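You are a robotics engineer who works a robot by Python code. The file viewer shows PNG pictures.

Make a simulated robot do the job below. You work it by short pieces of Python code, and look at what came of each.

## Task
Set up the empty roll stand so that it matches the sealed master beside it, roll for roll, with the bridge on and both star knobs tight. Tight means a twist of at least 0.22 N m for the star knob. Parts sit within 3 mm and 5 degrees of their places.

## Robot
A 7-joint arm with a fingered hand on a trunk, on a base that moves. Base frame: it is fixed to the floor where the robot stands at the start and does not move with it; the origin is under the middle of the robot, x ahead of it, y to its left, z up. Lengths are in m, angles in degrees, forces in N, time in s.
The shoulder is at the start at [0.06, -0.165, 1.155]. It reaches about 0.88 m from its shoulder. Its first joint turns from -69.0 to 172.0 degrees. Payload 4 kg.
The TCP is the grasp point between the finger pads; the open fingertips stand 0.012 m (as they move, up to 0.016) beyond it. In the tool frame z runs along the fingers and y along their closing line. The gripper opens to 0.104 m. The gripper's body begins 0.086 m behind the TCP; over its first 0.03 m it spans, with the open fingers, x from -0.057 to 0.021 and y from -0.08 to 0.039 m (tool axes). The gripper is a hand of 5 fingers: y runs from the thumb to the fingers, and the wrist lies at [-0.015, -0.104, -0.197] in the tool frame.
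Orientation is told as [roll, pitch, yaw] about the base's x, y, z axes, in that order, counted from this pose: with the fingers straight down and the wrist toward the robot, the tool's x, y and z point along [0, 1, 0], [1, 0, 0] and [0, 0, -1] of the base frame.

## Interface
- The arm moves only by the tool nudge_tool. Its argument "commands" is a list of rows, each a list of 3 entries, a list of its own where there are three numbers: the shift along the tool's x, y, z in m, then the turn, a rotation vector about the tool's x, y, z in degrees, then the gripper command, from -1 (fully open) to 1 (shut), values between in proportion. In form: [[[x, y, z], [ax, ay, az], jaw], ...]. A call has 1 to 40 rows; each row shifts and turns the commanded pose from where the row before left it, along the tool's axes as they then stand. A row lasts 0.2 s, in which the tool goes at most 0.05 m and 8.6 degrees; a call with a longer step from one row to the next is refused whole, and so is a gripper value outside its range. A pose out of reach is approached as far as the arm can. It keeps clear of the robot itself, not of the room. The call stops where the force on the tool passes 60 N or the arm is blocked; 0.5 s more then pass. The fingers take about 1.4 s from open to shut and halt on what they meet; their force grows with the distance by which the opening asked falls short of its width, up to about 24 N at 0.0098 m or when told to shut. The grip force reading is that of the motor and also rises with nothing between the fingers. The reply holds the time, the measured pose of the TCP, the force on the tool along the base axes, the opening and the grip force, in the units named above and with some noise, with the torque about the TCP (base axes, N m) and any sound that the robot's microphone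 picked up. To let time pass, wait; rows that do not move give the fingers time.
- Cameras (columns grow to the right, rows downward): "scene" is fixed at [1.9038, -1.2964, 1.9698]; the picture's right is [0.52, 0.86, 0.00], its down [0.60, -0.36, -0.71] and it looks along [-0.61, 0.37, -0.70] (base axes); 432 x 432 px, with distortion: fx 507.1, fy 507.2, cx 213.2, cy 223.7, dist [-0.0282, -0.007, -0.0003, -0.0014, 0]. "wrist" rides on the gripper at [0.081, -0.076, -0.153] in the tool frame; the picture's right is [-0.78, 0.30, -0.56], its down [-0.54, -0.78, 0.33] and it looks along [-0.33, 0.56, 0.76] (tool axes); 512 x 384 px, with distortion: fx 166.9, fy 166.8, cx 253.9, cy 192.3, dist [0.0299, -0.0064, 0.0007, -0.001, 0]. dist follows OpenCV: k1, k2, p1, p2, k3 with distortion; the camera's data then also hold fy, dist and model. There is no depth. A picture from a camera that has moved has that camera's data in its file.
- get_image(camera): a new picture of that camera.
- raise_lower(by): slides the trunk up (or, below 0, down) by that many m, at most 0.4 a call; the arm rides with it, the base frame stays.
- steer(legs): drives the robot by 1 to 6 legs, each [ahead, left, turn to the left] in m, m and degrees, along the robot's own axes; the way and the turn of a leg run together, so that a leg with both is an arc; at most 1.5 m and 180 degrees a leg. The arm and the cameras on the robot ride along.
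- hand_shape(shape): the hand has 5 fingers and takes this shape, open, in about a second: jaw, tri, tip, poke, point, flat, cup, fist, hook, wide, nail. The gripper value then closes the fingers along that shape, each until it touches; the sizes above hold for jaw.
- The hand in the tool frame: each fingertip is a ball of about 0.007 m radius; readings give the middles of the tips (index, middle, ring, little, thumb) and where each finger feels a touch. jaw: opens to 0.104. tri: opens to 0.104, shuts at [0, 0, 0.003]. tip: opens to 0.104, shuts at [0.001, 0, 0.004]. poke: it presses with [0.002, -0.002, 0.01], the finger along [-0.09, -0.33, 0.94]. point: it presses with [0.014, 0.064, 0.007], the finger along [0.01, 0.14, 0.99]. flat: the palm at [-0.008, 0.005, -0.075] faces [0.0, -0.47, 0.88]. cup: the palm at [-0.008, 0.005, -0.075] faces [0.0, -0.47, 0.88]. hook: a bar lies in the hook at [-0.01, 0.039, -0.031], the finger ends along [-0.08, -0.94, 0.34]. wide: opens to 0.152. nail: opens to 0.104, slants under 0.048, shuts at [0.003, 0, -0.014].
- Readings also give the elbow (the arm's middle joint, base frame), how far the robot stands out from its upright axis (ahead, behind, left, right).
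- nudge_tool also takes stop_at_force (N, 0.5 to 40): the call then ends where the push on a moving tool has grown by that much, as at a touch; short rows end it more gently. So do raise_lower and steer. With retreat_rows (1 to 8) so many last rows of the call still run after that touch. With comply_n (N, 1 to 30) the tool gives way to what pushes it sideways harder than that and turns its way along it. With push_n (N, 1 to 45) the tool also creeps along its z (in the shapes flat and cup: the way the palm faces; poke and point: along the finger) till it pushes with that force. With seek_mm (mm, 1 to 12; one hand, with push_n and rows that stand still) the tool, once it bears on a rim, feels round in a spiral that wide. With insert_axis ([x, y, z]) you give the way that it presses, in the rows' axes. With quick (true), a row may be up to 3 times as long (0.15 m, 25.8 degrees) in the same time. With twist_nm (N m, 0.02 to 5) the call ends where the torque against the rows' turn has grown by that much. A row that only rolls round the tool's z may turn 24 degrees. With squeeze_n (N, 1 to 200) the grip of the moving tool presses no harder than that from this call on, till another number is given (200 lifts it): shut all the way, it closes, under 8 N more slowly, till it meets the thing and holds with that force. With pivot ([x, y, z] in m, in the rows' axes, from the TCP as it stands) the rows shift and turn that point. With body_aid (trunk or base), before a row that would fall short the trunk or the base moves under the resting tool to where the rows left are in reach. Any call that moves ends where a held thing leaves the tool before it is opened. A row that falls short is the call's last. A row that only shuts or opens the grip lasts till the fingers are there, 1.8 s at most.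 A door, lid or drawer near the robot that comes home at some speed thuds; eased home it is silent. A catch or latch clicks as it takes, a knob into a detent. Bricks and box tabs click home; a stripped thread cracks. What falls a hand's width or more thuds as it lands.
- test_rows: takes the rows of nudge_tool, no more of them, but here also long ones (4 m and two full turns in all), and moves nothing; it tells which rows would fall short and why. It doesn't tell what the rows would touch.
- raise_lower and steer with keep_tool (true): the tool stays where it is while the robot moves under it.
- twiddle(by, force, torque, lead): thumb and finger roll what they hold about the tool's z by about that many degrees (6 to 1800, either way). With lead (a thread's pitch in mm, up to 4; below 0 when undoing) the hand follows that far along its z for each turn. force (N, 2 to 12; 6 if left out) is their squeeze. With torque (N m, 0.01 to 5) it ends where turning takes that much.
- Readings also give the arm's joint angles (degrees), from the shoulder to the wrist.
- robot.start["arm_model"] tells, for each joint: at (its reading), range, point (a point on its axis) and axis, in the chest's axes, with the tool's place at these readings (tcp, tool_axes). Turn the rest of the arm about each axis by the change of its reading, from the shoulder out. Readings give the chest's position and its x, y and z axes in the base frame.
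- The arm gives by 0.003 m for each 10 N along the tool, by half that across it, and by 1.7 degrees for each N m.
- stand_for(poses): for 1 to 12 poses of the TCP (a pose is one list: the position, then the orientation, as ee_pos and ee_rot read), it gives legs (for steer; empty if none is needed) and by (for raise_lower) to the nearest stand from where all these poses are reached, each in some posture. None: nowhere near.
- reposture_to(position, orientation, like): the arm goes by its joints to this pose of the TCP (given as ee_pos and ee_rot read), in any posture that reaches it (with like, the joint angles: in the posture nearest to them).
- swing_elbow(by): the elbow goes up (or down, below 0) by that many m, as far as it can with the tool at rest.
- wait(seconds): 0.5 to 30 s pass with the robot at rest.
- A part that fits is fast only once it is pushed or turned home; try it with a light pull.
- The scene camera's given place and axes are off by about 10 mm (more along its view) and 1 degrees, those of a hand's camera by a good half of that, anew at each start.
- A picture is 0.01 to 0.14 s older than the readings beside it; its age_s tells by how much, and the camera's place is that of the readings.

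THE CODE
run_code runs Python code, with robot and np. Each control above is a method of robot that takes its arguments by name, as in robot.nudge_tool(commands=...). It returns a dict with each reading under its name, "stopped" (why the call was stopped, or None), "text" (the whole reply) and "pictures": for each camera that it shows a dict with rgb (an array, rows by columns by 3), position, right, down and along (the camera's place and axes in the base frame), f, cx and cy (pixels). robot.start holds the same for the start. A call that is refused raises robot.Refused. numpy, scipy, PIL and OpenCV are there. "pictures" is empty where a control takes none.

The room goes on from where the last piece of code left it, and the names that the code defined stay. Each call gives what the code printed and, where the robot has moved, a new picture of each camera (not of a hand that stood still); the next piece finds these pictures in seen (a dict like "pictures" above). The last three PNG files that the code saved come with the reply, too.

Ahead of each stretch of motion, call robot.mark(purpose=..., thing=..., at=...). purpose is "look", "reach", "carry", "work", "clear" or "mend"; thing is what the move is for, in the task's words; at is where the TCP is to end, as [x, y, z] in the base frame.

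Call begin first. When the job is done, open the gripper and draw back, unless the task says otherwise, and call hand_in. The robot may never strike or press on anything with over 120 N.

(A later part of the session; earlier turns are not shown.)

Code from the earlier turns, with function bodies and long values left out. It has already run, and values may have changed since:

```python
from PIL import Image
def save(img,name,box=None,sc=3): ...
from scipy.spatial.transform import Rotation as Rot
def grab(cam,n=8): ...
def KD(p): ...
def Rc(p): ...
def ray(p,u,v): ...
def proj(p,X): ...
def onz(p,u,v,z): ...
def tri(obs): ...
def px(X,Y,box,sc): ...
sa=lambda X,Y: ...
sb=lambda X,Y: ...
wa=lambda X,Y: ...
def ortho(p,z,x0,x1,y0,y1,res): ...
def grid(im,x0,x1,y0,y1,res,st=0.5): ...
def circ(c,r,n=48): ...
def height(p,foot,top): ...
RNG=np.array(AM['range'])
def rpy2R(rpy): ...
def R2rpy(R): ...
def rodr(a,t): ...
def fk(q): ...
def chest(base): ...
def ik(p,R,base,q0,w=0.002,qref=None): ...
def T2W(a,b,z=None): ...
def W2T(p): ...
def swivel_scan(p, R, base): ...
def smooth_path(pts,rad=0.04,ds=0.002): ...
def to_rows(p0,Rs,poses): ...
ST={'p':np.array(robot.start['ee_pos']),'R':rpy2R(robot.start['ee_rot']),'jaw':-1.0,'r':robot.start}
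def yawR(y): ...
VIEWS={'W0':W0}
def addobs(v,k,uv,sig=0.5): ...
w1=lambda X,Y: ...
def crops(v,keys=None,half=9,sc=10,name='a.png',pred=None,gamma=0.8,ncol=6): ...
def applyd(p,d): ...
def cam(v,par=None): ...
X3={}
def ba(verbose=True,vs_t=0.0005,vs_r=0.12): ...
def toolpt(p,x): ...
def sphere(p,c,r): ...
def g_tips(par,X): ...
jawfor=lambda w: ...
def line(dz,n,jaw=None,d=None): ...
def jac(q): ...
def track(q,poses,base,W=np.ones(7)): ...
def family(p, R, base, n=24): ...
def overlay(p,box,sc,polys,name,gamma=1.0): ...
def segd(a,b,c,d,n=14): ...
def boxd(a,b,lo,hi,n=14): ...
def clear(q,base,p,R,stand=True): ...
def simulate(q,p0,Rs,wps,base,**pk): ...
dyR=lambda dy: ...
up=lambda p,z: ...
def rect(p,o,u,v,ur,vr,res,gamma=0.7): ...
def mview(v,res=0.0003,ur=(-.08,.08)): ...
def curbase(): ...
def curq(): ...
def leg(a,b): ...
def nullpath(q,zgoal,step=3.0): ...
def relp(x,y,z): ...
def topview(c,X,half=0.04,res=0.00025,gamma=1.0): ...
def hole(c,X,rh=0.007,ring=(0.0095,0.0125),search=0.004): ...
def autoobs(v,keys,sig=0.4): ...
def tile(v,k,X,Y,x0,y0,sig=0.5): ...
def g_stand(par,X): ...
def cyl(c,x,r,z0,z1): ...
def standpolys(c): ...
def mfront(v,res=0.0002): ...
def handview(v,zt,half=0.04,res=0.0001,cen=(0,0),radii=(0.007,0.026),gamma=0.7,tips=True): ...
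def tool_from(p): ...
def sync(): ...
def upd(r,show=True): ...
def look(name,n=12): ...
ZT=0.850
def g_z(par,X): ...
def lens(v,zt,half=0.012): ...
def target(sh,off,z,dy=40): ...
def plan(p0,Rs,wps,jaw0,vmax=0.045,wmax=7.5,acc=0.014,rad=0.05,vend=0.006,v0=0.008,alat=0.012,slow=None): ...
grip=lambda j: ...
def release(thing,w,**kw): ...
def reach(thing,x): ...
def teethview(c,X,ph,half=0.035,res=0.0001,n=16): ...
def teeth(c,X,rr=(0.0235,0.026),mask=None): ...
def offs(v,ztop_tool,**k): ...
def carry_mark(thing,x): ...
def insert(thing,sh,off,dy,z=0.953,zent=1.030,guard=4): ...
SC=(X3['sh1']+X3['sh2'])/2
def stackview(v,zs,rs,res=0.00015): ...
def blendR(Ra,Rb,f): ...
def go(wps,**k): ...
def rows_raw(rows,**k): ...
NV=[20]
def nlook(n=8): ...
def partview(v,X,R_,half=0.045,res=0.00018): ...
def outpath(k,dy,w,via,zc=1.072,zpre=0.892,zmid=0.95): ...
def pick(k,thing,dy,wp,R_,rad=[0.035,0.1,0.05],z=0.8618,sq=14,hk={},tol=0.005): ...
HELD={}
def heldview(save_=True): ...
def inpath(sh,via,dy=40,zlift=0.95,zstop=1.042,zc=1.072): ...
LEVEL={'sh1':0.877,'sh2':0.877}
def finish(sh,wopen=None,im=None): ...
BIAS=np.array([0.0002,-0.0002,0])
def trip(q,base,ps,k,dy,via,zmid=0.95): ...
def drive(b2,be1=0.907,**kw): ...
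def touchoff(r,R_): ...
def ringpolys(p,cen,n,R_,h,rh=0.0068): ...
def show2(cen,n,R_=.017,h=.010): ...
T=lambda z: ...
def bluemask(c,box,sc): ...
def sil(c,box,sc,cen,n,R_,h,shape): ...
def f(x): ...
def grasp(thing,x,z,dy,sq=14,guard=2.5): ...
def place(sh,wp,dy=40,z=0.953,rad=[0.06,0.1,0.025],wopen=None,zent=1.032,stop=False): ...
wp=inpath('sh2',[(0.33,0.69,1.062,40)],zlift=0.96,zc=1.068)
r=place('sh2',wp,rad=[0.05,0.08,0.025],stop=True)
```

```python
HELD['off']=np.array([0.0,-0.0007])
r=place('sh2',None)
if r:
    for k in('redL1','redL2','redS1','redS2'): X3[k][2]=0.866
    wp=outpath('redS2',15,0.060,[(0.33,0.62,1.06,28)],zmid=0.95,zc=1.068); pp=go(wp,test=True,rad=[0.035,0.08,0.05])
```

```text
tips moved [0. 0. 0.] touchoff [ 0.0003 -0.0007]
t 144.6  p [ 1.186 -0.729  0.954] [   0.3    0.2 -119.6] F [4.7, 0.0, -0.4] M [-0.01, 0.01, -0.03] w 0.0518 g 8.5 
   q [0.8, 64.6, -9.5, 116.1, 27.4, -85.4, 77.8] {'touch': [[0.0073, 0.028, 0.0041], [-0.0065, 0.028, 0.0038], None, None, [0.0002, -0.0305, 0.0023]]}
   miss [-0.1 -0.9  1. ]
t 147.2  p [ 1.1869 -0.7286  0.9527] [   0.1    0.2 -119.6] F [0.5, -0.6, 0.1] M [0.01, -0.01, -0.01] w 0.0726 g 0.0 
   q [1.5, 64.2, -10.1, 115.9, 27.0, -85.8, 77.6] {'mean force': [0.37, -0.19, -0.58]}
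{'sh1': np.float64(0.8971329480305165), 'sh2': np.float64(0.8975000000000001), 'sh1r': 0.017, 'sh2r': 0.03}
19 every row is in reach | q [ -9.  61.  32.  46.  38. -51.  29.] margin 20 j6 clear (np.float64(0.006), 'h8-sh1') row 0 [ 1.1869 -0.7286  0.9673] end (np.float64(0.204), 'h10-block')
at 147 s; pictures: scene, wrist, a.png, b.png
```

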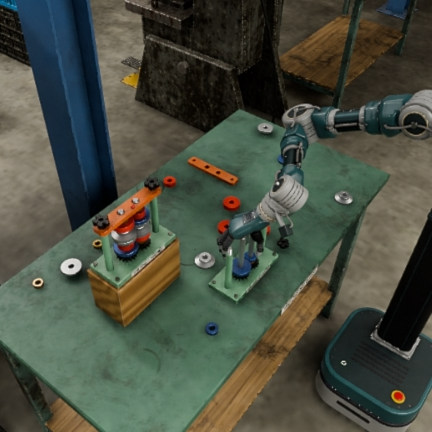

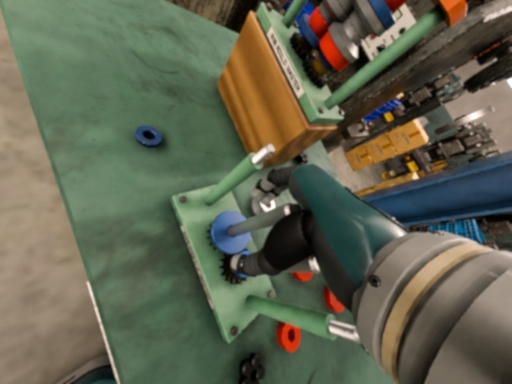

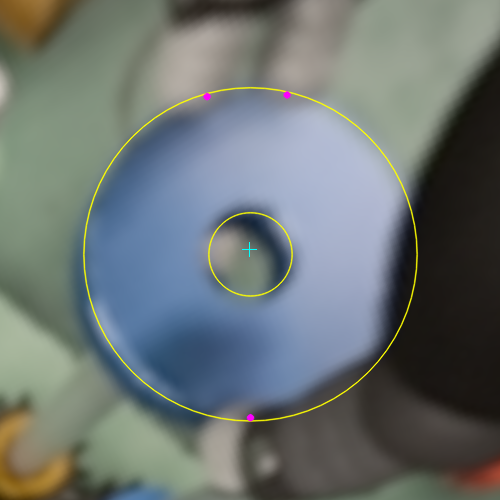

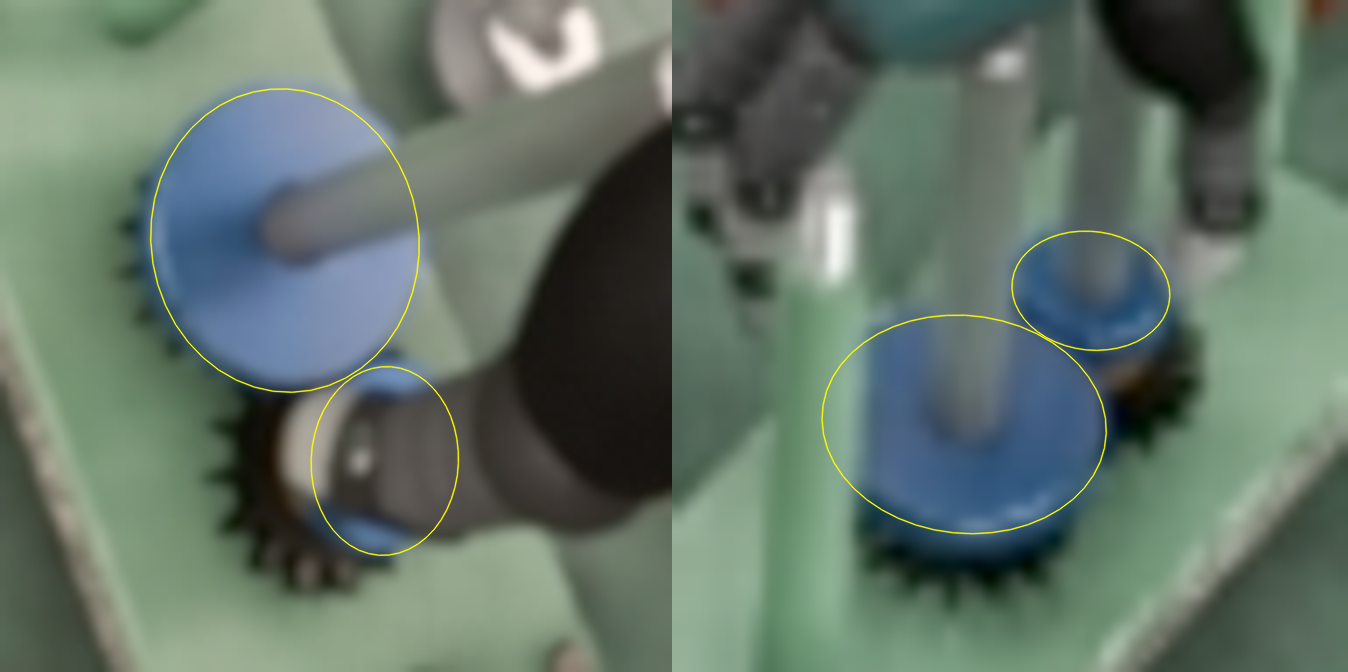

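```python
def setoff(r,R_=None):
    H=HELD; to=touchoff(r,R_ or H['R'][1]); print('   touchoff',np.round(to*1e3,1),'image',np.round(H['off']*1e3,1))
    ok=np.linalg.norm(to-H['off'])<0.0025; H['off']=(to+H['off'])/2; return ok
def gripped(r): return bool(r) and r['grasp_force']>5 and r.get('touch') and all(r['touch'][i] is not None for i in(0,1,4))
r=pick('redS2','small red roll',15,wp,(.0075,.020),rad=[0.035,0.08,0.05],z=0.8635,sq=12)
if gripped(r) and setoff(r):
    Image.open('a.png').save('c.png')
    r=place('sh2',inpath('sh2',[(0.33,0.63,1.06,28)],zlift=0.95,zc=1.068),rad=[0.05,0.08,0.025])
```

```text
t 151.6  p [ 0.7322 -0.7041  0.8925] [   0.    -0.2 -144.4] F [0.2, 0.7, -0.7] M [0.02, 0.0, -0.01] w 0.0607 g 0.1 
   q [-10.5, 60.4, 33.6, 48.3, 36.8, -51.3, 29.9] {}
W47 found [ 1.7 -1.   0. ]
t 153.3  p [ 0.7338 -0.706   0.8638] [  -0.1   -0.1 -144.5] F [-0.5, 0.5, 0.6] M [0.0, 0.01, -0.02] w 0.0607 g 0.0 
   q [-5.8, 58.9, 29.6, 43.4, 35.6, -47.4, 29.0] {}
t 156.2  p [ 0.7351 -0.706   0.8644] [  -0.    -0.3 -144.4] F [0.3, 0.1, 0.9] M [0.01, -0.02, 0.01] w 0.032 g 12.8 
   q [-6.3, 58.8, 29.9, 44.2, 35.5, -47.7, 29.4] {'mean force': [0.0, -0.18, 0.05], 'touch': [[0.0065, 0.0173, 0.0041], [-0.0061, 0.0177, 0.0036], None, None, [0.0009, -0.021, 0.003]]}
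W48 off [-0.4 -2.4] zt -0.0016
   touchoff [ 0.5 -1.2] image [-0.4 -2.4]
t 161.2  p [ 1.1878 -0.7292  1.0417] [   0.    -0.1 -119.5] F [0.4, 0.0, -0.6] M [-0.02, -0.01, -0.01] w 0.0308 g 12.0 
   q [10.2, 72.3, -9.0, 120.5, 38.8, -93.5, 77.4] {'touch': [[0.0064, 0.0171, 0.0046], [-0.0063, 0.0176, 0.0036], None, None, [0.0017, -0.0207, 0.0027]]}
tips moved [ 0.1  0.5 -0.2] touchoff [ 0.0009 -0.0012]
t 165.3  p [ 1.1845 -0.7291  0.9524] [   0.    -0.1 -119.4] F [2.5, -2.0, -0.1] M [-0.01, -0.01, -0.03] w 0.0307 g 12.1 
   q [2.6, 67.7, -13.6, 115.9, 28.7, -83.7, 80.7] {'touch': [[0.0079, 0.0169, 0.0044], [-0.0062, 0.0175, 0.004], None, None, [0.001, -0.0201, 0.0032]]}
   miss [-0.9 -0.1 -0.6]
t 167.0  p [ 1.1842 -0.7286  0.9521] [  -0.1   -0.1 -119.5] F [-0.7, -0.1, -0.7] M [0.01, -0.01, -0.02] w 0.0502 g 0.0 
   q [2.8, 67.6, -13.8, 115.8, 28.6, -83.9, 80.6] {'mean force': [0.91, -0.44, 0.01]}
{'sh1': np.float64(0.8971329480305165), 'sh2': np.float64(0.9135000000000001), 'sh1r': 0.017, 'sh2r': 0.02}
at 167 s; pictures: scene, wrist, c.png, a.png, b.png
```

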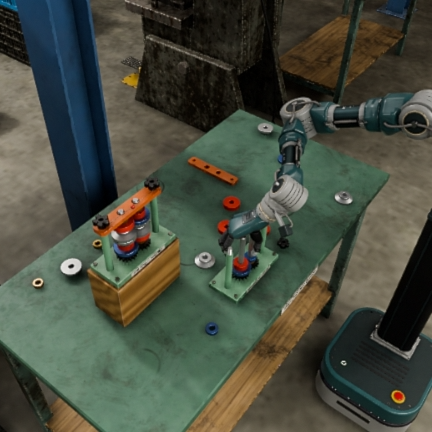

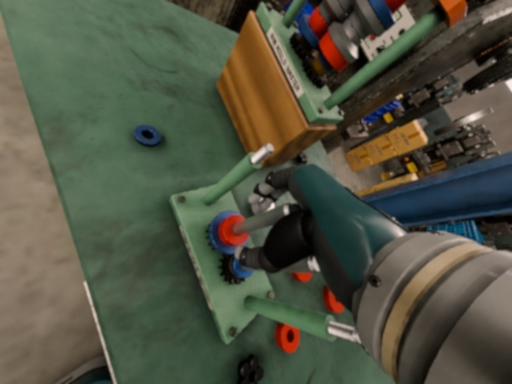

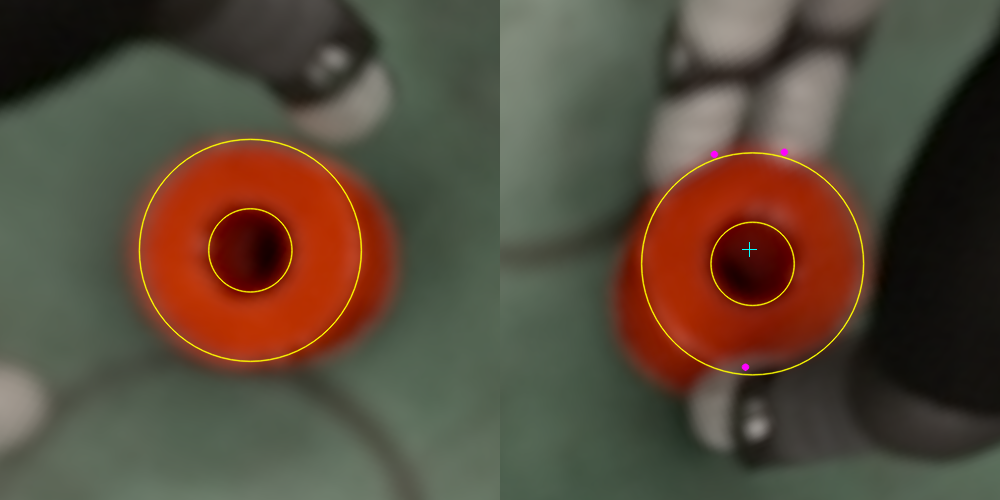

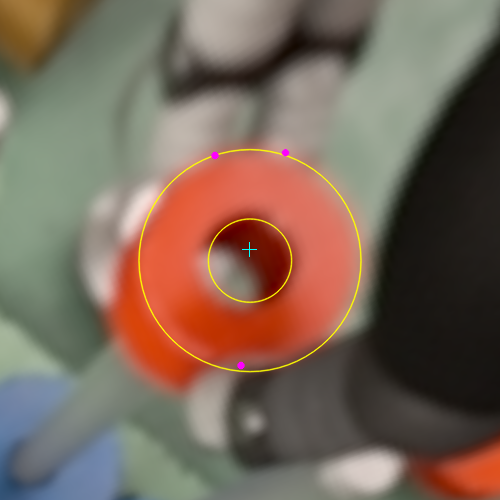

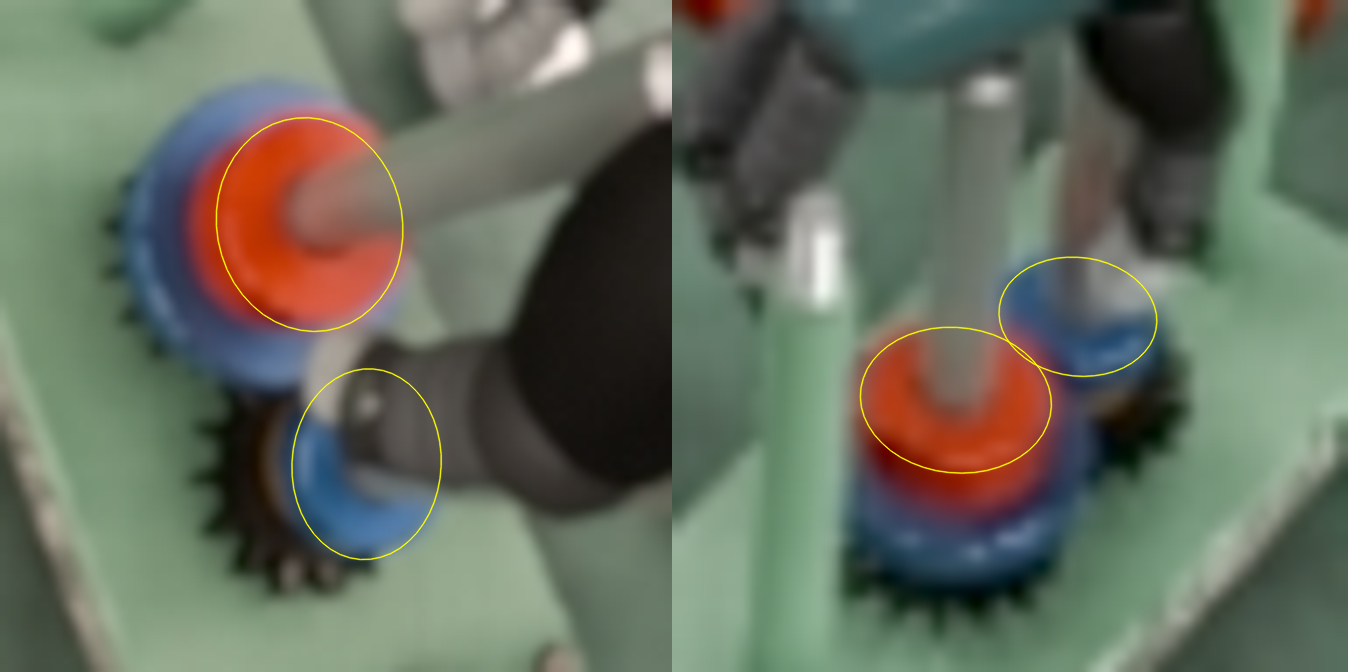

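```python
def trial(wp,rad,q=None,p0=None,R0_=None,base=None):
    b=base or curbase(); q=curq() if q is None else q
    poses=plan(ST['p'] if p0 is None else p0,ST['R'] if R0_ is None else R0_,wp,0,rad=rad); qs=track(q,poses,b); Q=np.array(qs); mg=np.minimum(Q-RNG[:,0],RNG[:,1]-Q).min(0)
    cl=[clear(a,b,x[0],x[1]) for a,x in zip(qs,poses) if np.linalg.norm(x[0][:2]-SC[:2])>0.04]
    return qs[-1],'n%d q%s margin %d j%d maxj2 %d clear %s'%(len(poses),np.round(qs[-1]).astype(int),mg.min(),mg.argmin()+1,Q[:,1].max(),(float(min(cl)[0]),min(cl)[1]) if cl else '')
for dy in(55,65,75,85):
    wp=outpath('redL2',dy,0.076,[],zmid=1.062,zc=1.068); print(dy,trial(wp,[0.035,0.06])[1])
for dy in(80,90,100,110):
    wp=outpath('coneC',dy,0.076,[],zmid=1.066,zc=1.068); print('coneC',dy,trial(wp,[0.035,0.04])[1])
```

```text
55 n16 q[-33  39  40 106  38 -61  20] margin 21 j4 maxj2 78 clear (0.021, 'h10-post1')
65 n16 q[-33  39  42 104  47 -59   5] margin 21 j4 maxj2 78 clear (0.037, 'h10-post1')
75 n17 q[-32  39  43 101  56 -59 -11] margin 21 j4 maxj2 78 clear (0.043, 'h4-sh1')
85 n19 q[-31  41  44  97  65 -61 -25] margin 21 j4 maxj2 78 clear (0.043, 'h4-post1')
coneC 80 n20 q[-11  61   8  87  59 -48   5] margin 23 j6 maxj2 79 clear (0.007, 'h10-sh1')
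coneC 90 n22 q[ -9  61   8  83  70 -48 -13] margin 23 j6 maxj2 79 clear (0.016, 'h10-sh1')
coneC 100 n24 q[ -6  61   6  79  80 -51 -30] margin 22 j6 maxj2 79 clear (0.025, 'h7-block')
coneC 110 n26 q[ -1  62   3  73  88 -56 -46] margin 22 j6 maxj2 79 clear (0.028, 'h2-block')
at 167 s; pictures: none, as the robot has not moved
```

```python
def grasp(thing,x,z,dy,sq=14,guard=2.5):
    reach(thing,up(x,z))
    r=go([(up(x,min(ST['p'][2]-0.004,z+0.016)),dyR(dy),None),(up(x,z),None,None)],kw=dict(stop_at_force=guard),vmax=0.01,rad=0.006)
    if r['stopped'] and ST['p'][2]>z+0.002: print('STOPPED HIGH'); return None
    r=rows_raw(grip(1.0)*(3 if r['stopped'] else 1),squeeze_n=sq)
    if r['grasp_force']<0.5*sq: print('NO GRIP')
    return r
wp=outpath('redL2',66,0.076,[],zmid=1.062,zc=1.068)
r=pick('redL2','large red roll',66,wp,(.0075,.0275),rad=[0.035,0.06],z=0.8635,sq=12)
if gripped(r) and setoff(r):
    VLOW='W%d'%NV[0]; Image.open('a.png').save('c.png')
    r=place('sh1',inpath('sh1',[],zlift=1.062,zc=1.068),rad=[0.06,0.025])
```

```text
t 170.7  p [ 1.013  -0.6562  0.8933] [  0.2   0.2 -94. ] F [-0.2, -0.2, 0.5] M [0.02, 0.01, 0.0] w 0.0779 g 0.0 
   q [-32.7, 38.7, 42.8, 104.6, 47.1, -60.5, 3.8] {}
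W51 found [ 0.8 -0.1  0. ]
t 172.2  p [ 1.0131 -0.6564  0.8628] [  0.1   0.2 -93.8] F [-0.1, -0.2, 0.2] M [0.0, 0.0, 0.01] w 0.0779 g 0.0 
   q [-31.4, 37.3, 39.7, 101.2, 45.7, -56.6, 2.0] {}
t 174.0  p [ 1.0133 -0.6568  0.8632] [  0.    0.2 -93.8] F [0.1, -0.5, -0.4] M [0.02, 0.01, -0.01] w 0.0509 g 7.2 
   q [-31.4, 37.3, 39.7, 101.3, 45.7, -56.7, 2.0] {'mean force': [-0.21, -0.08, 0.09], 'touch': [[0.0078, 0.0241, 0.0035], None, None, None, None]}
W52 off [ 0.9 -2.4] zt -0.0028
at 174 s; pictures: scene, wrist, a.png
```

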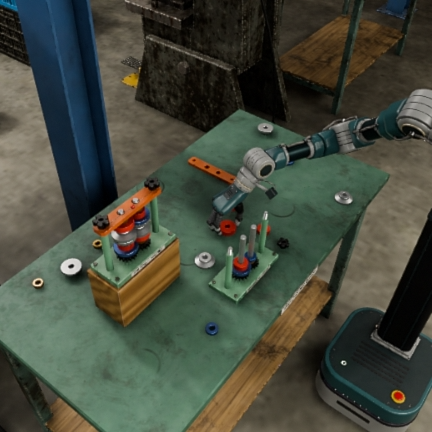

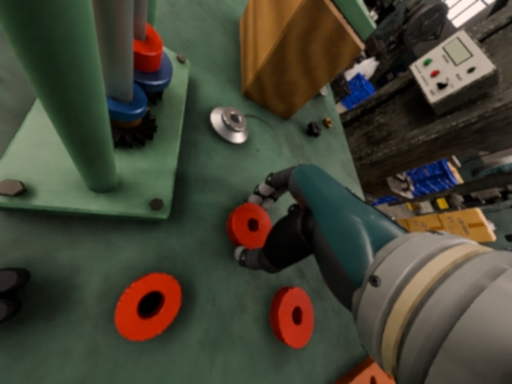

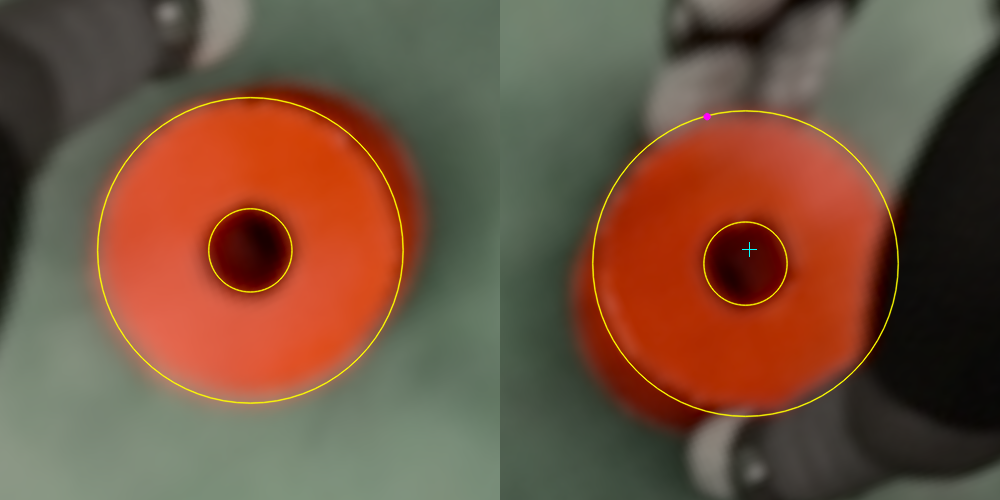

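```python
def grasp(thing,x,z,dy,sq=14,guard=2.5):
    reach(thing,up(x,z))
    r=go([(up(x,min(ST['p'][2]-0.004,z+0.016)),dyR(dy),None),(up(x,z),None,None)],kw=dict(stop_at_force=guard),vmax=0.01,rad=0.006)
    if r['stopped'] and ST['p'][2]>z+0.002: print('STOPPED HIGH'); return None
    r=rows_raw(grip(1.0)*2,squeeze_n=sq)
    if r['grasp_force']<0.5*sq: print('NO GRIP')
    return r
r=rows_raw(grip(1.0),squeeze_n=12); heldview(False)
if gripped(r) and setoff(r):
    r=place('sh1',inpath('sh1',[],zlift=1.062,zc=1.068),rad=[0.06,0.025])
```

```text
t 174.7  p [ 1.0133 -0.6565  0.8628] [  0.    0.2 -93.8] F [-0.3, -0.5, -0.8] M [0.0, 0.0, -0.01] w 0.047 g 11.8 
   q [-31.4, 37.3, 39.7, 101.3, 45.7, -56.6, 2.0] {'mean force': [0.31, 0.12, 0.02], 'touch': [[0.0081, 0.0252, 0.0043], [-0.0073, 0.0255, 0.0032], None, None, [0.0004, -0.0271, 0.003]]}
W53 off [ 0.7 -1.7]
   touchoff [ 0.4 -0.3] image [ 0.7 -1.7]
t 178.1  p [ 1.1671 -0.6854  1.0407] [  -0.    -0.1 -119.5] F [-0.8, -0.3, -1.8] M [-0.01, -0.02, 0.01] w 0.0456 g 12.3 
   q [-17.1, 72.2, 17.1, 128.7, 39.1, -93.1, 77.7] {'touch': [[0.0079, 0.025, 0.0046], [-0.0068, 0.0248, 0.0036], None, None, [-0.0004, -0.0267, 0.0028]]}
tips moved [-0.1 -0.2 -0. ] touchoff [ 0.0001 -0.0004]
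t 182.1  p [ 1.1686 -0.6829  0.9545] [   0.    -0.  -119.6] F [-2.1, -2.0, -0.6] M [0.03, 0.02, 0.01] w 0.0462 g 12.0 
   q [-17.9, 67.1, 4.7, 124.4, 27.1, -84.3, 81.0] {'touch': [[0.0075, 0.0267, 0.0036], [-0.0063, 0.0264, 0.0031], None, None, [0.0007, -0.0261, 0.0026]]}
   miss [0.1 0.7 1.5]
t 183.6  p [ 1.1701 -0.682   0.954 ] [   0.1   -0.1 -119.4] F [0.1, -0.1, 0.3] M [0.02, -0.04, 0.03] w 0.066 g 0.1 
   q [-17.9, 67.1, 4.7, 124.4, 27.2, -84.3, 81.0] {'mean force': [-0.62, -0.5, -0.46]}
{'sh1': np.float64(0.9131329480305165), 'sh2': np.float64(0.9135000000000001), 'sh1r': 0.0275, 'sh2r': 0.02}
at 184 s; pictures: scene, wrist, a.png, b.png
```

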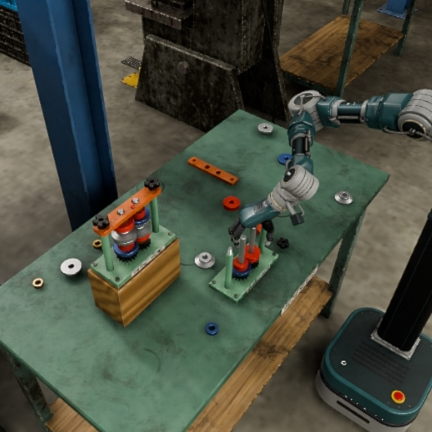

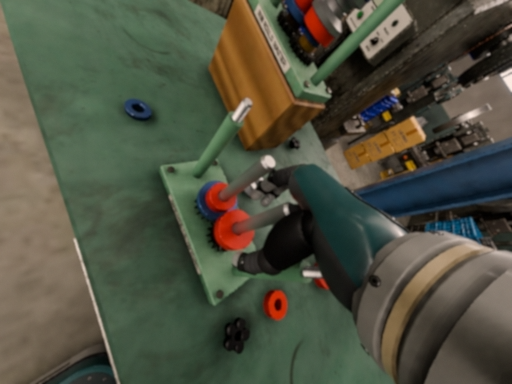

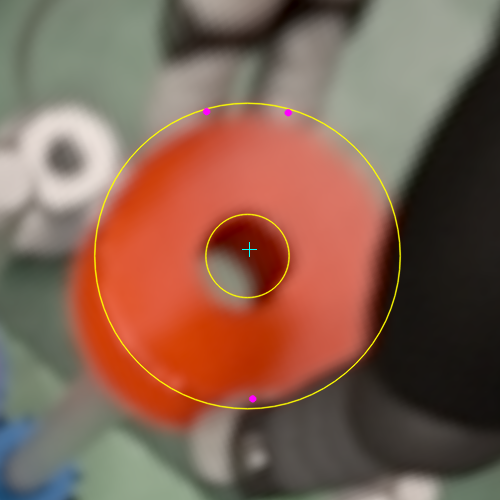

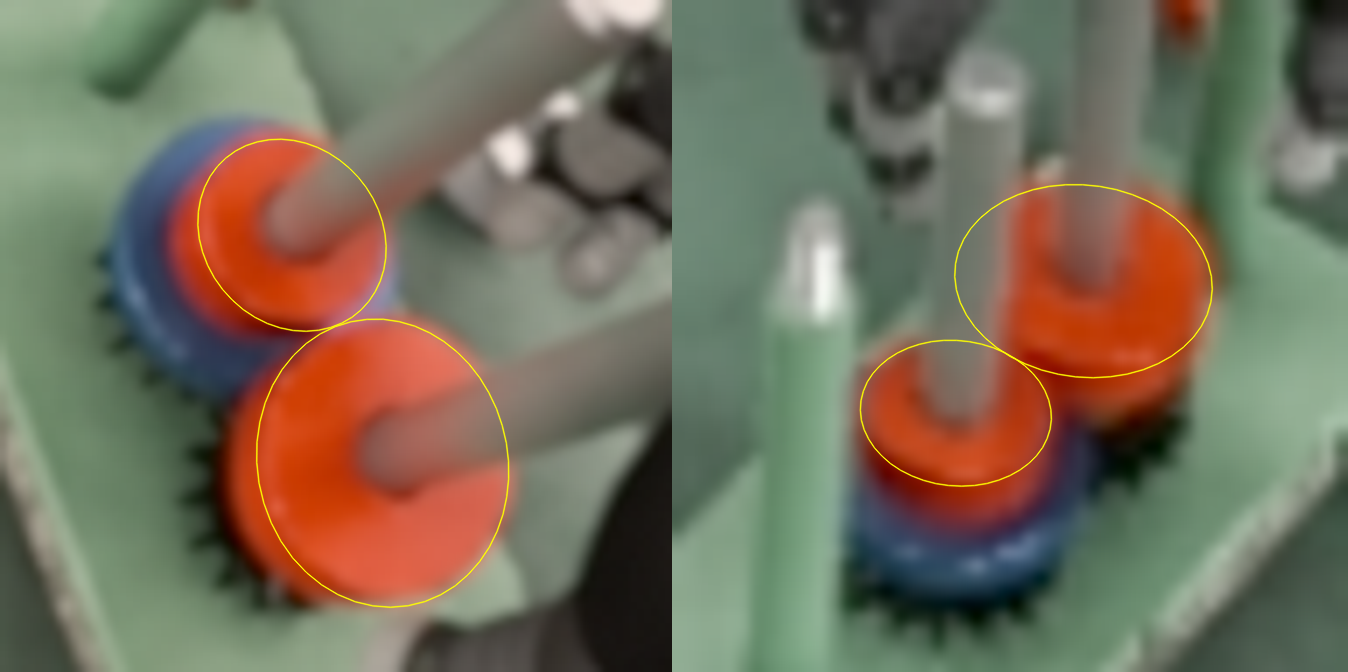

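```python
for k in('coneA','coneB','coneC','coneD'): X3[k][2]=0.8715
wp=outpath('coneC',100,0.050,[],zmid=1.066,zc=1.068,zpre=0.902); wp[1]=(wp[1][0],dyR(90),wp[1][2]); wp.insert(2,(up(X3['coneC'],0.99),dyR(100),None))
rad=[0.035,0.04,0.02]; print(trial(wp,rad)[1]); pp=go(wp,test=True,rad=rad)
r=pick('coneC','cone roll',100,wp,(.0075,.0166),rad=rad,z=0.8718,sq=14)
if gripped(r): setoff(r); print(r['fingertips'])
```

```text
n21 q[ -7  64   6  80  82 -51 -29] margin 15 j4 maxj2 72 clear (0.025, 'h7-block')
21 every row is in reach | q [ -7.  64.   6.  80.  82. -51. -29.] margin 15 j4 clear (np.float64(0.01), 'h8-sh1') row 0 [ 1.1701 -0.682   0.9685] end (np.float64(0.025), 'h7-block')
t 188.7  p [ 1.0861 -0.7811  0.9033] [ -0.    0.3 -59.5] F [0.5, -0.2, 0.1] M [-0.02, -0.02, 0.01] w 0.05 g 0.0 
   q [-6.9, 64.2, 6.2, 80.4, 81.1, -50.8, -28.1] {}
W56 found [0.8 0.3 0. ]
t 190.4  p [ 1.0867 -0.7802  0.8707] [ -0.1   0.4 -59.5] F [0.6, -0.9, 0.3] M [0.02, -0.01, -0.03] w 0.05 g 0.0 
   q [-5.1, 61.1, 3.6, 77.6, 79.9, -48.9, -30.7] {}
t 191.9  p [ 1.09   -0.7813  0.8727] [ -0.1  -0.3 -59.6] F [2.1, -2.3, 4.2] M [-0.09, -0.06, -0.02] w 0.0285 g 0.0 
   q [-5.4, 61.1, 4.0, 77.7, 80.2, -48.6, -31.0] {'mean force': [0.55, -0.84, 2.0], 'touch': [None, [-0.0043, 0.0173, 0.0119], None, None, [-0.0002, -0.0228, 0.0046]]}
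NO GRIP
W57 off [-2.2 -6. ] zt 0.0012
at 192 s; pictures: scene, wrist, a.png
```

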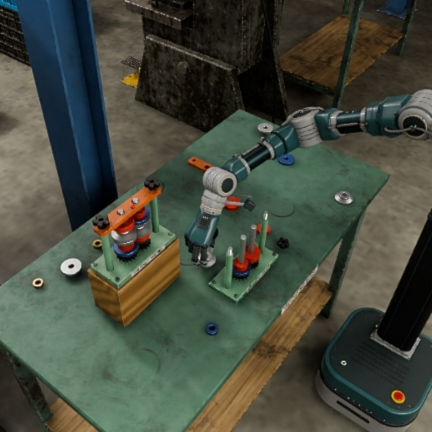

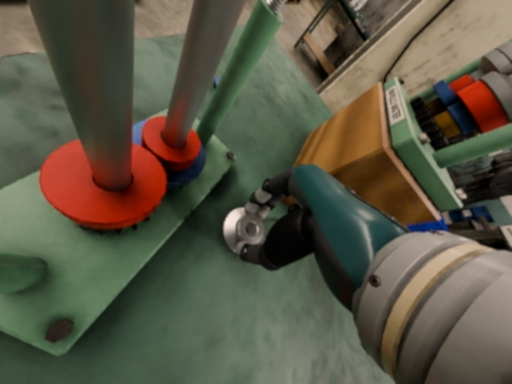

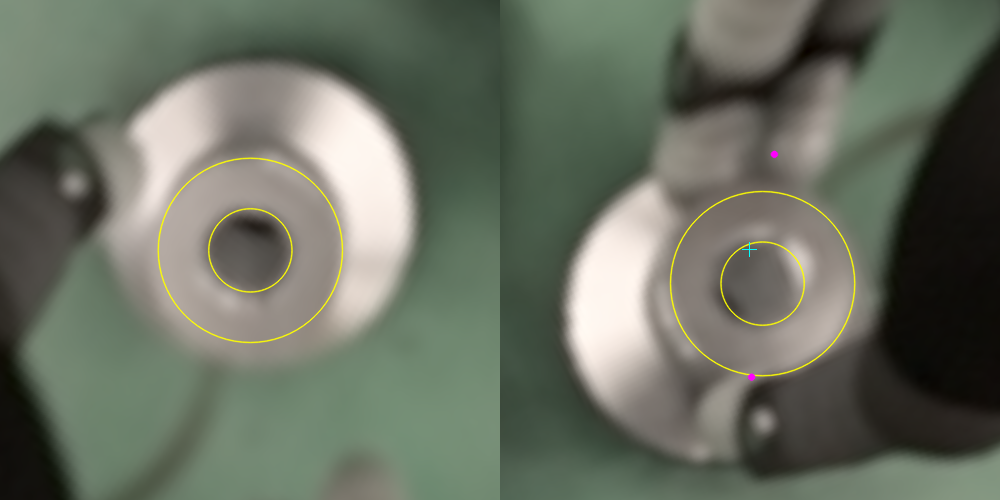

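```python
r=rows_raw(line(0.002,1)+grip(1.0)*2,squeeze_n=14); print(r['fingertips'])
HELD['zt']=ST['p'][2]-0.8715; heldview()
if gripped(r): setoff(r)
```

```text
t 193.1  p [ 1.0895 -0.7813  0.8737] [ -0.1  -0.5 -59.5] F [1.9, -2.1, 4.6] M [-0.17, -0.09, 0.03] w 0.0247 g 0.1 
   q [-5.5, 61.2, 4.2, 77.8, 80.3, -48.6, -31.0] {'mean force': [1.04, -2.3, 4.21], 'touch': [None, [-0.004, 0.014, 0.014], None, None, [-0.0014, -0.0257, 0.004]]}
[[0.0084, 0.0168, 0.0036], [-0.0075, 0.0158, 0.0057], [-0.0249, -0.0074, -0.055], [-0.0358, -0.0076, -0.0621], [-0.0001, -0.032, 0.0031]]
W58 off [-3.8 -5.8]
at 193 s; pictures: scene, wrist, a.png
```

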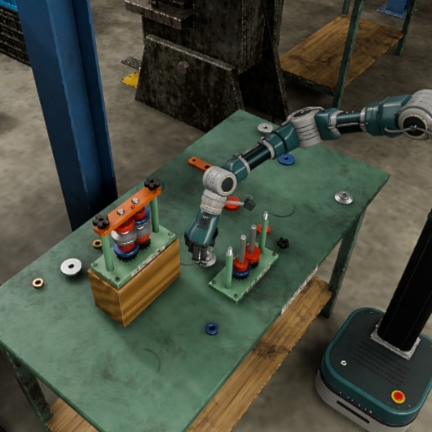

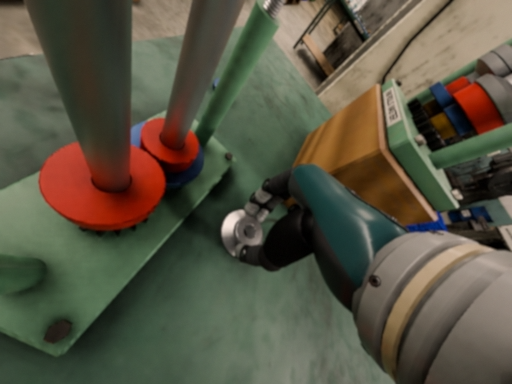

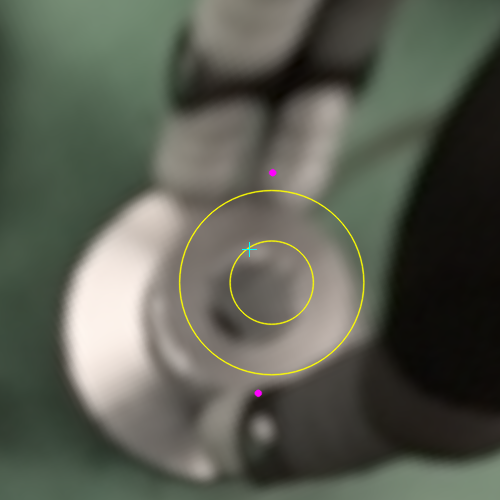

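```python
robot.mark(purpose='mend',thing='cone roll',at=[1.087,-0.778,0.874])
r=rows_raw(grip(jawfor(0.054)),squeeze_n=14); v=nlook(12); c=cam(v)
g=hole(c,toolpt(VIEWS[v],(0,-0.005,ST['p'][2]-0.8715))); print(g,r['fingertips'])
prof=[(0,.030),(.0075,.030),(.014,.0166),(.022,.0166)]
u=proj(c,g)[0].astype(int); a=overlay(c,(u[0]-40,u[1]-35,u[0]+30,u[1]+35),9,[circ(up(g,ZT+h),r_) for h,r_ in prof],None,0.8)
c=cam('W43'); g0=hole(c,X3['coneC']); u=proj(c,g0)[0].astype(int); b=overlay(c,(0,u[1]-63,126,u[1]+63),5,[circ(up(g0,ZT+h),r_) for h,r_ in prof],None,0.8)
Image.fromarray(np.hstack([a,b])).save('a.png')
```

```text
t 195.1  p [ 1.0895 -0.7815  0.8737] [ -0.   -0.4 -59.5] F [0.5, -0.2, -0.6] M [0.01, 0.01, 0.04] w 0.0552 g 0.1 
   q [-5.4, 61.2, 4.2, 77.9, 80.2, -48.7, -30.8] {'mean force': [-0.04, 0.07, 0.85]}
[ 1.0837 -0.7725  0.8715] [[0.0082, 0.0344, 0.0045], [-0.0091, 0.0342, 0.004], [-0.0249, -0.0074, -0.055], [-0.0382, -0.0074, -0.0624], [0.0008, -0.0363, 0.0027]]
at 195 s; pictures: scene, wrist, a.png
```

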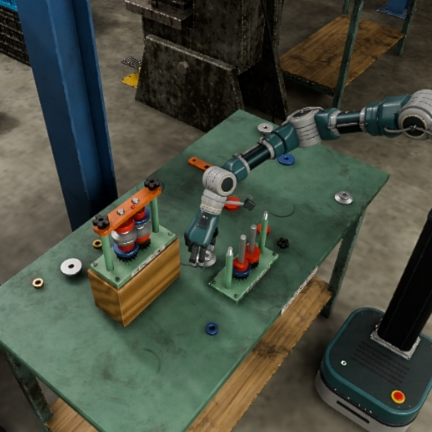

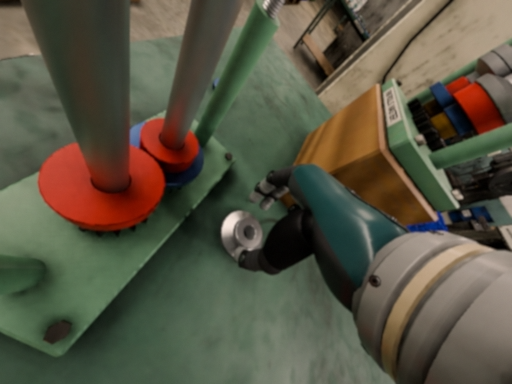

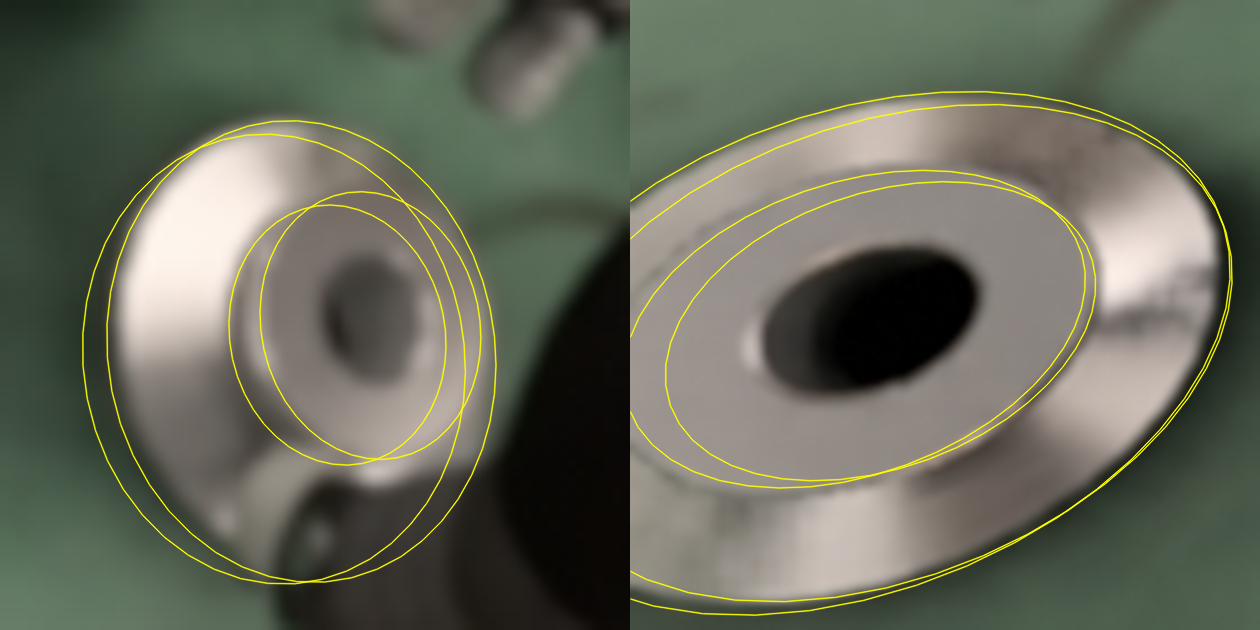

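```python
X3['coneC'][:2]=g[:2]
Rp=dyR(100)@Rot.from_rotvec([-1.0,0,0],degrees=True).as_matrix(); print('thumb z',(Rp@[0,-0.022,0])[2])
r=go([(up(g,0.8742),Rp,jawfor(0.048))],vmax=0.008)
r=rows_raw(grip(1.0)*2,squeeze_n=12); print(r['fingertips'])
HELD['zt']=ST['p'][2]-0.8715; heldview()
if gripped(r): setoff(r)
```

```text
thumb z -0.00038395294162023725
t 196.2  p [ 1.0825 -0.7713  0.8731] [ -0.   -0.7 -59.8] F [0.3, 0.0, -0.9] M [0.01, 0.0, -0.01] w 0.0478 g 0.0 
   q [-9.7, 61.5, 7.2, 79.5, 81.2, -47.7, -31.1] {}
t 198.1  p [ 1.0829 -0.7708  0.8732] [ -0.   -0.7 -59.8] F [0.2, 0.0, 0.6] M [-0.01, 0.0, 0.02] w 0.0297 g 8.8 
   q [-9.8, 61.5, 7.3, 79.6, 81.2, -47.7, -31.0] {'mean force': [0.23, -0.08, -0.05], 'touch': [[0.0071, 0.0162, 0.0038], [-0.0076, 0.0182, 0.0041], None, None, [-0.0014, -0.0162, 0.0026]]}
[[0.009, 0.0223, 0.0035], [-0.0087, 0.0227, 0.0033], [-0.0254, -0.0071, -0.0614], [-0.0364, -0.0067, -0.0668], [-0.0003, -0.0211, 0.0028]]
W60 off [-3.3  0.6]
   touchoff [-0.8  1.4] image [-3.3  0.6]
at 198 s; pictures: scene, wrist, a.png
```

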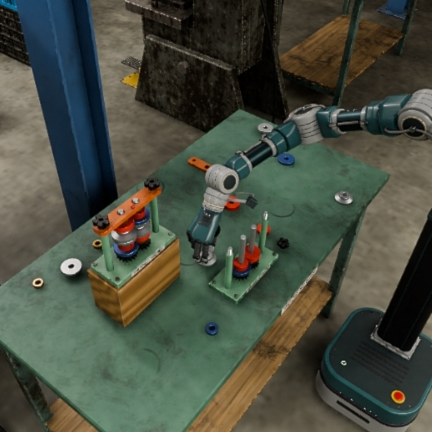

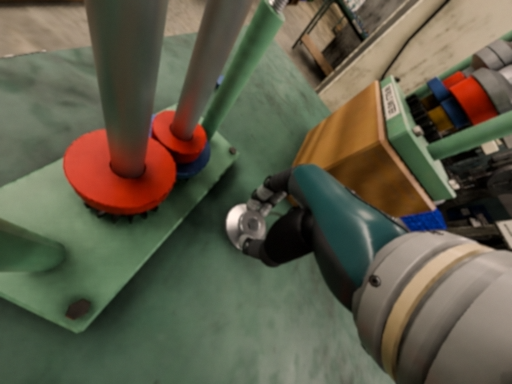

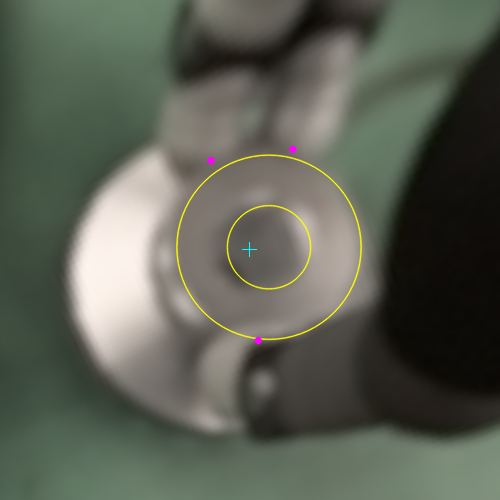

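```python
HELD['off']=np.array([-0.0017,0.0005]); HELD['rtop']=0.017; HELD['R']=(.0075,.017)
t=target('sh1',HELD['off'],1.052)+BIAS; p0=ST['p']
wp=[(up(p0,0.99),dyR(100),None),(up(p0,1.078),dyR(88),None),(up(t,1.078),dyR(42),None),(t,dyR(40),None)]
r=place('sh1',wp,rad=[0.02,0.04,0.02],stop=True)
```

```text
t 200.7 stopped in row 11: the held thing left the tool; the commanded pose is now the measured one p [ 1.0983 -0.7561  1.0786] [ -0.   -0.3 -78.1] F [-0.7, 0.4, 0.5] M [0.04, -0.01, 0.03] w 0.0103 g 0.0 
   q [-25.0, 71.3, 39.1, 104.5, 69.1, -69.5, 11.1] {'heard': 'thud'}
OFF PATH
at 201 s; pictures: scene, wrist
```

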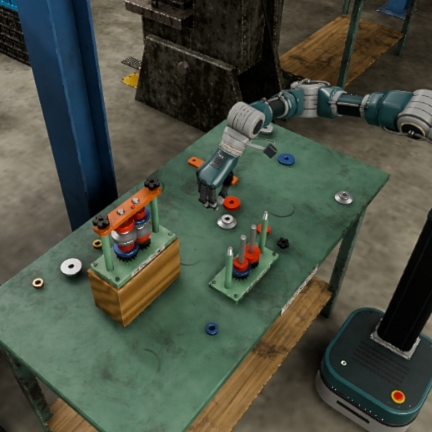

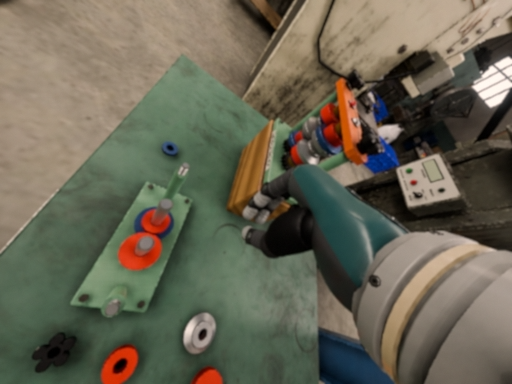

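```python
v=nlook(12); c=cam(v); S=grab('scene',12); VIEWS['Sx']=S; cs=cam('Sx')
g=hole(c,onz(c,201,333,0.8715)); print('cone',g,W2T(g)); X3['coneC']=g
for k in('redL1','redS1','blueS','blue1','coneA','coneB','br_b','br_c','coneD','brass2','brass3'):
    a=hole(cs,X3[k]); b=hole(cam('S0'),X3[k]); print(k,np.round((a-b)[:2]*1e3,1),end='; ')
a=overlay(c,(20,140,260,384),3,[X3[k][None] for k in('redL1','redS1','knob1','blueS','sh1','sh2','post1','post2')]+[circ(g,.017),circ(up(g,ZT+.008),.029)],None,0.8)
b=overlay(cs,(180,175,302,297),6,[X3[k][None] for k in('redL1','redS1','knob1')]+[circ(g,.017),circ(up(g,ZT+.008),.029)],None,0.8)
Image.fromarray(np.hstack([a,b])).save('a.png')
```

```text
cone [ 0.9894 -0.6435  0.8715] [0.345  0.5546]
redL1 [-0.1  0. ]; redS1 [ 0.  -0.2]; blueS [ 0.1 -0.1]; blue1 [0.  0.2]; coneA [-6.3  3.9]; coneB [ 0.4 -0.9]; br_b [-4.7 -1.5]; br_c [2.1 4.4]; coneD [ 0.1 -0. ]; brass2 [-0.2 -0.2]; brass3 [-0.1 -0. ];
at 201 s; pictures: a.png
```

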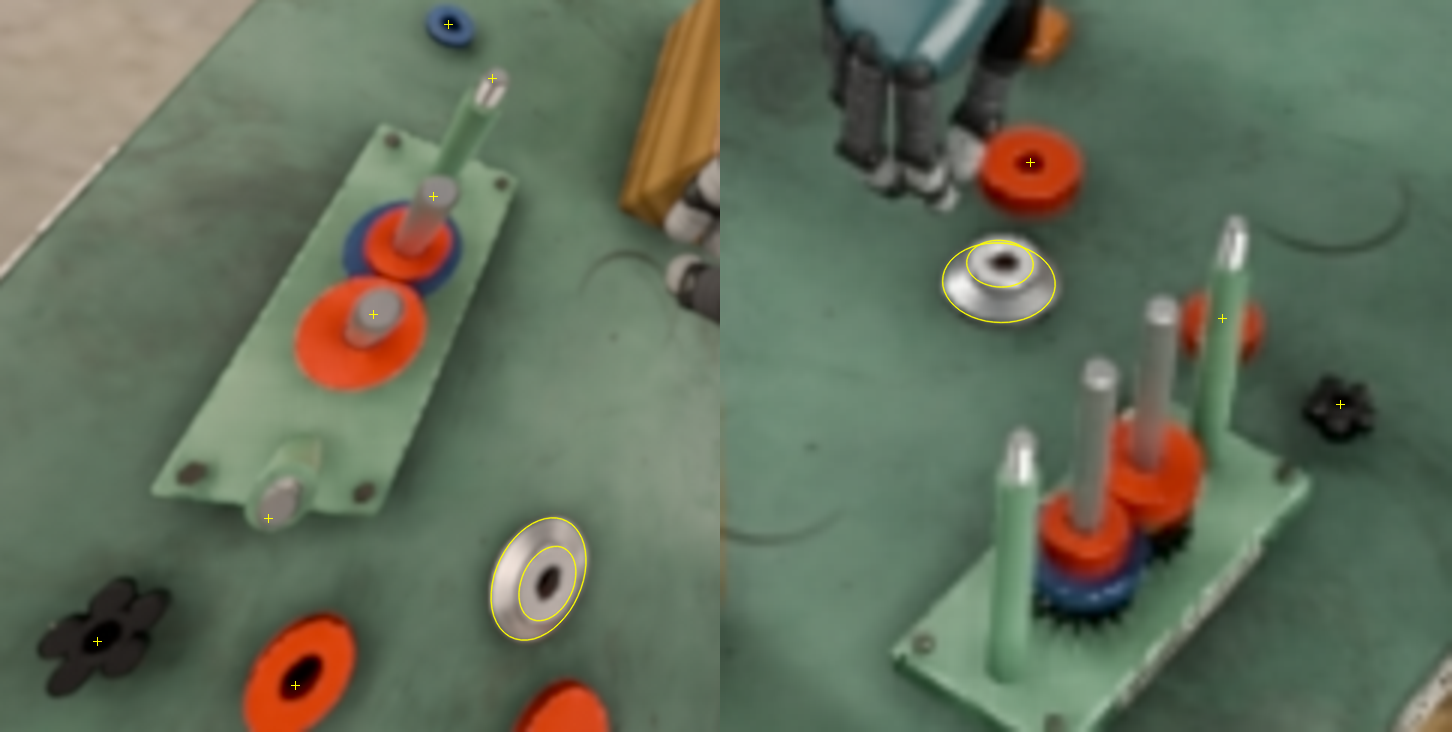

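```python
def coneR(dy,th=2.3): return dyR(dy)@Rot.from_rotvec([th,0,0],degrees=True).as_matrix()
print((coneR(60)@[0,-0.021,0])[2])
def tipheights():
    f=np.array(ST['r']['fingertips']); p=robot.get_image(camera='wrist')['pictures']['wrist']; P_,R_=tool_from(p)
    return np.round(np.array([(P_+R_@np.array(t))[2]-ZT for t in([.009,.022,.0037],[-.009,.022,.0037],[0,-.021,.0028])])*1e3,1)
```

```text
0.0008427676431837544
at 201 s; pictures: none, as the robot has not moved
```

```python
def coneR(dy,th=2.3): return dyR(dy)@Rot.from_rotvec([-th,0,0],degrees=True).as_matrix()
x=X3['coneC']; robot.mark(purpose='mend',thing='cone roll',at=[float(a) for a in up(x,0.872)])
wp=[(up(x,1.02),coneR(62),jawfor(0.05)),(up(x,0.90),None,None)]; print(trial(wp,0.06)[1])
r=go(wp,rad=0.06); v=nlook(12); g=hole(cam(v),x); print(np.round((g-x)*1e3,1)); im=partview(v,g,(.0075,.017))
r=go([(up(g,0.888),coneR(62),None),(up(g,0.8723),None,None)],kw=dict(stop_at_force=2.5),vmax=0.008,rad=0.005)
print(tipheights(),ST['p']-g)
v=nlook(12); HELD['zt']=ST['p'][2]-0.8715; o=offs(v,HELD['zt']); print(o)
Image.fromarray(np.hstack([im,handview(v,HELD['zt'],0.045,0.00018,cen=o,radii=(.0075,.017))])).save('a.png')
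```

```text
n10 q[-36  37  47 105  47 -58   4] margin 28 j1 maxj2 68 clear (0.061, 'h10-post1')
t 204.0  p [ 0.9897 -0.6421  0.8979] [  0.2  -2.4 -97.3] F [0.5, 0.0, -0.2] M [0.0, -0.01, -0.02] w 0.0478 g 0.0 
   q [-34.7, 35.2, 47.6, 105.7, 46.8, -59.1, 2.6] {}
[1.3 2.6 0. ]
t 205.4  p [ 0.9898 -0.6408  0.8731] [  0.2  -2.3 -97.4] F [-0.1, -0.3, -0.6] M [-0.01, 0.03, 0.0] w 0.0478 g 0.0 
   q [-33.7, 33.9, 45.1, 103.1, 45.5, -56.1, 1.3] {}
[20.4 20.3 19.5] [-0.0009  0.0002  0.0016]
[-0.0005 -0.0017]
at 205 s; pictures: scene, wrist, a.png
```

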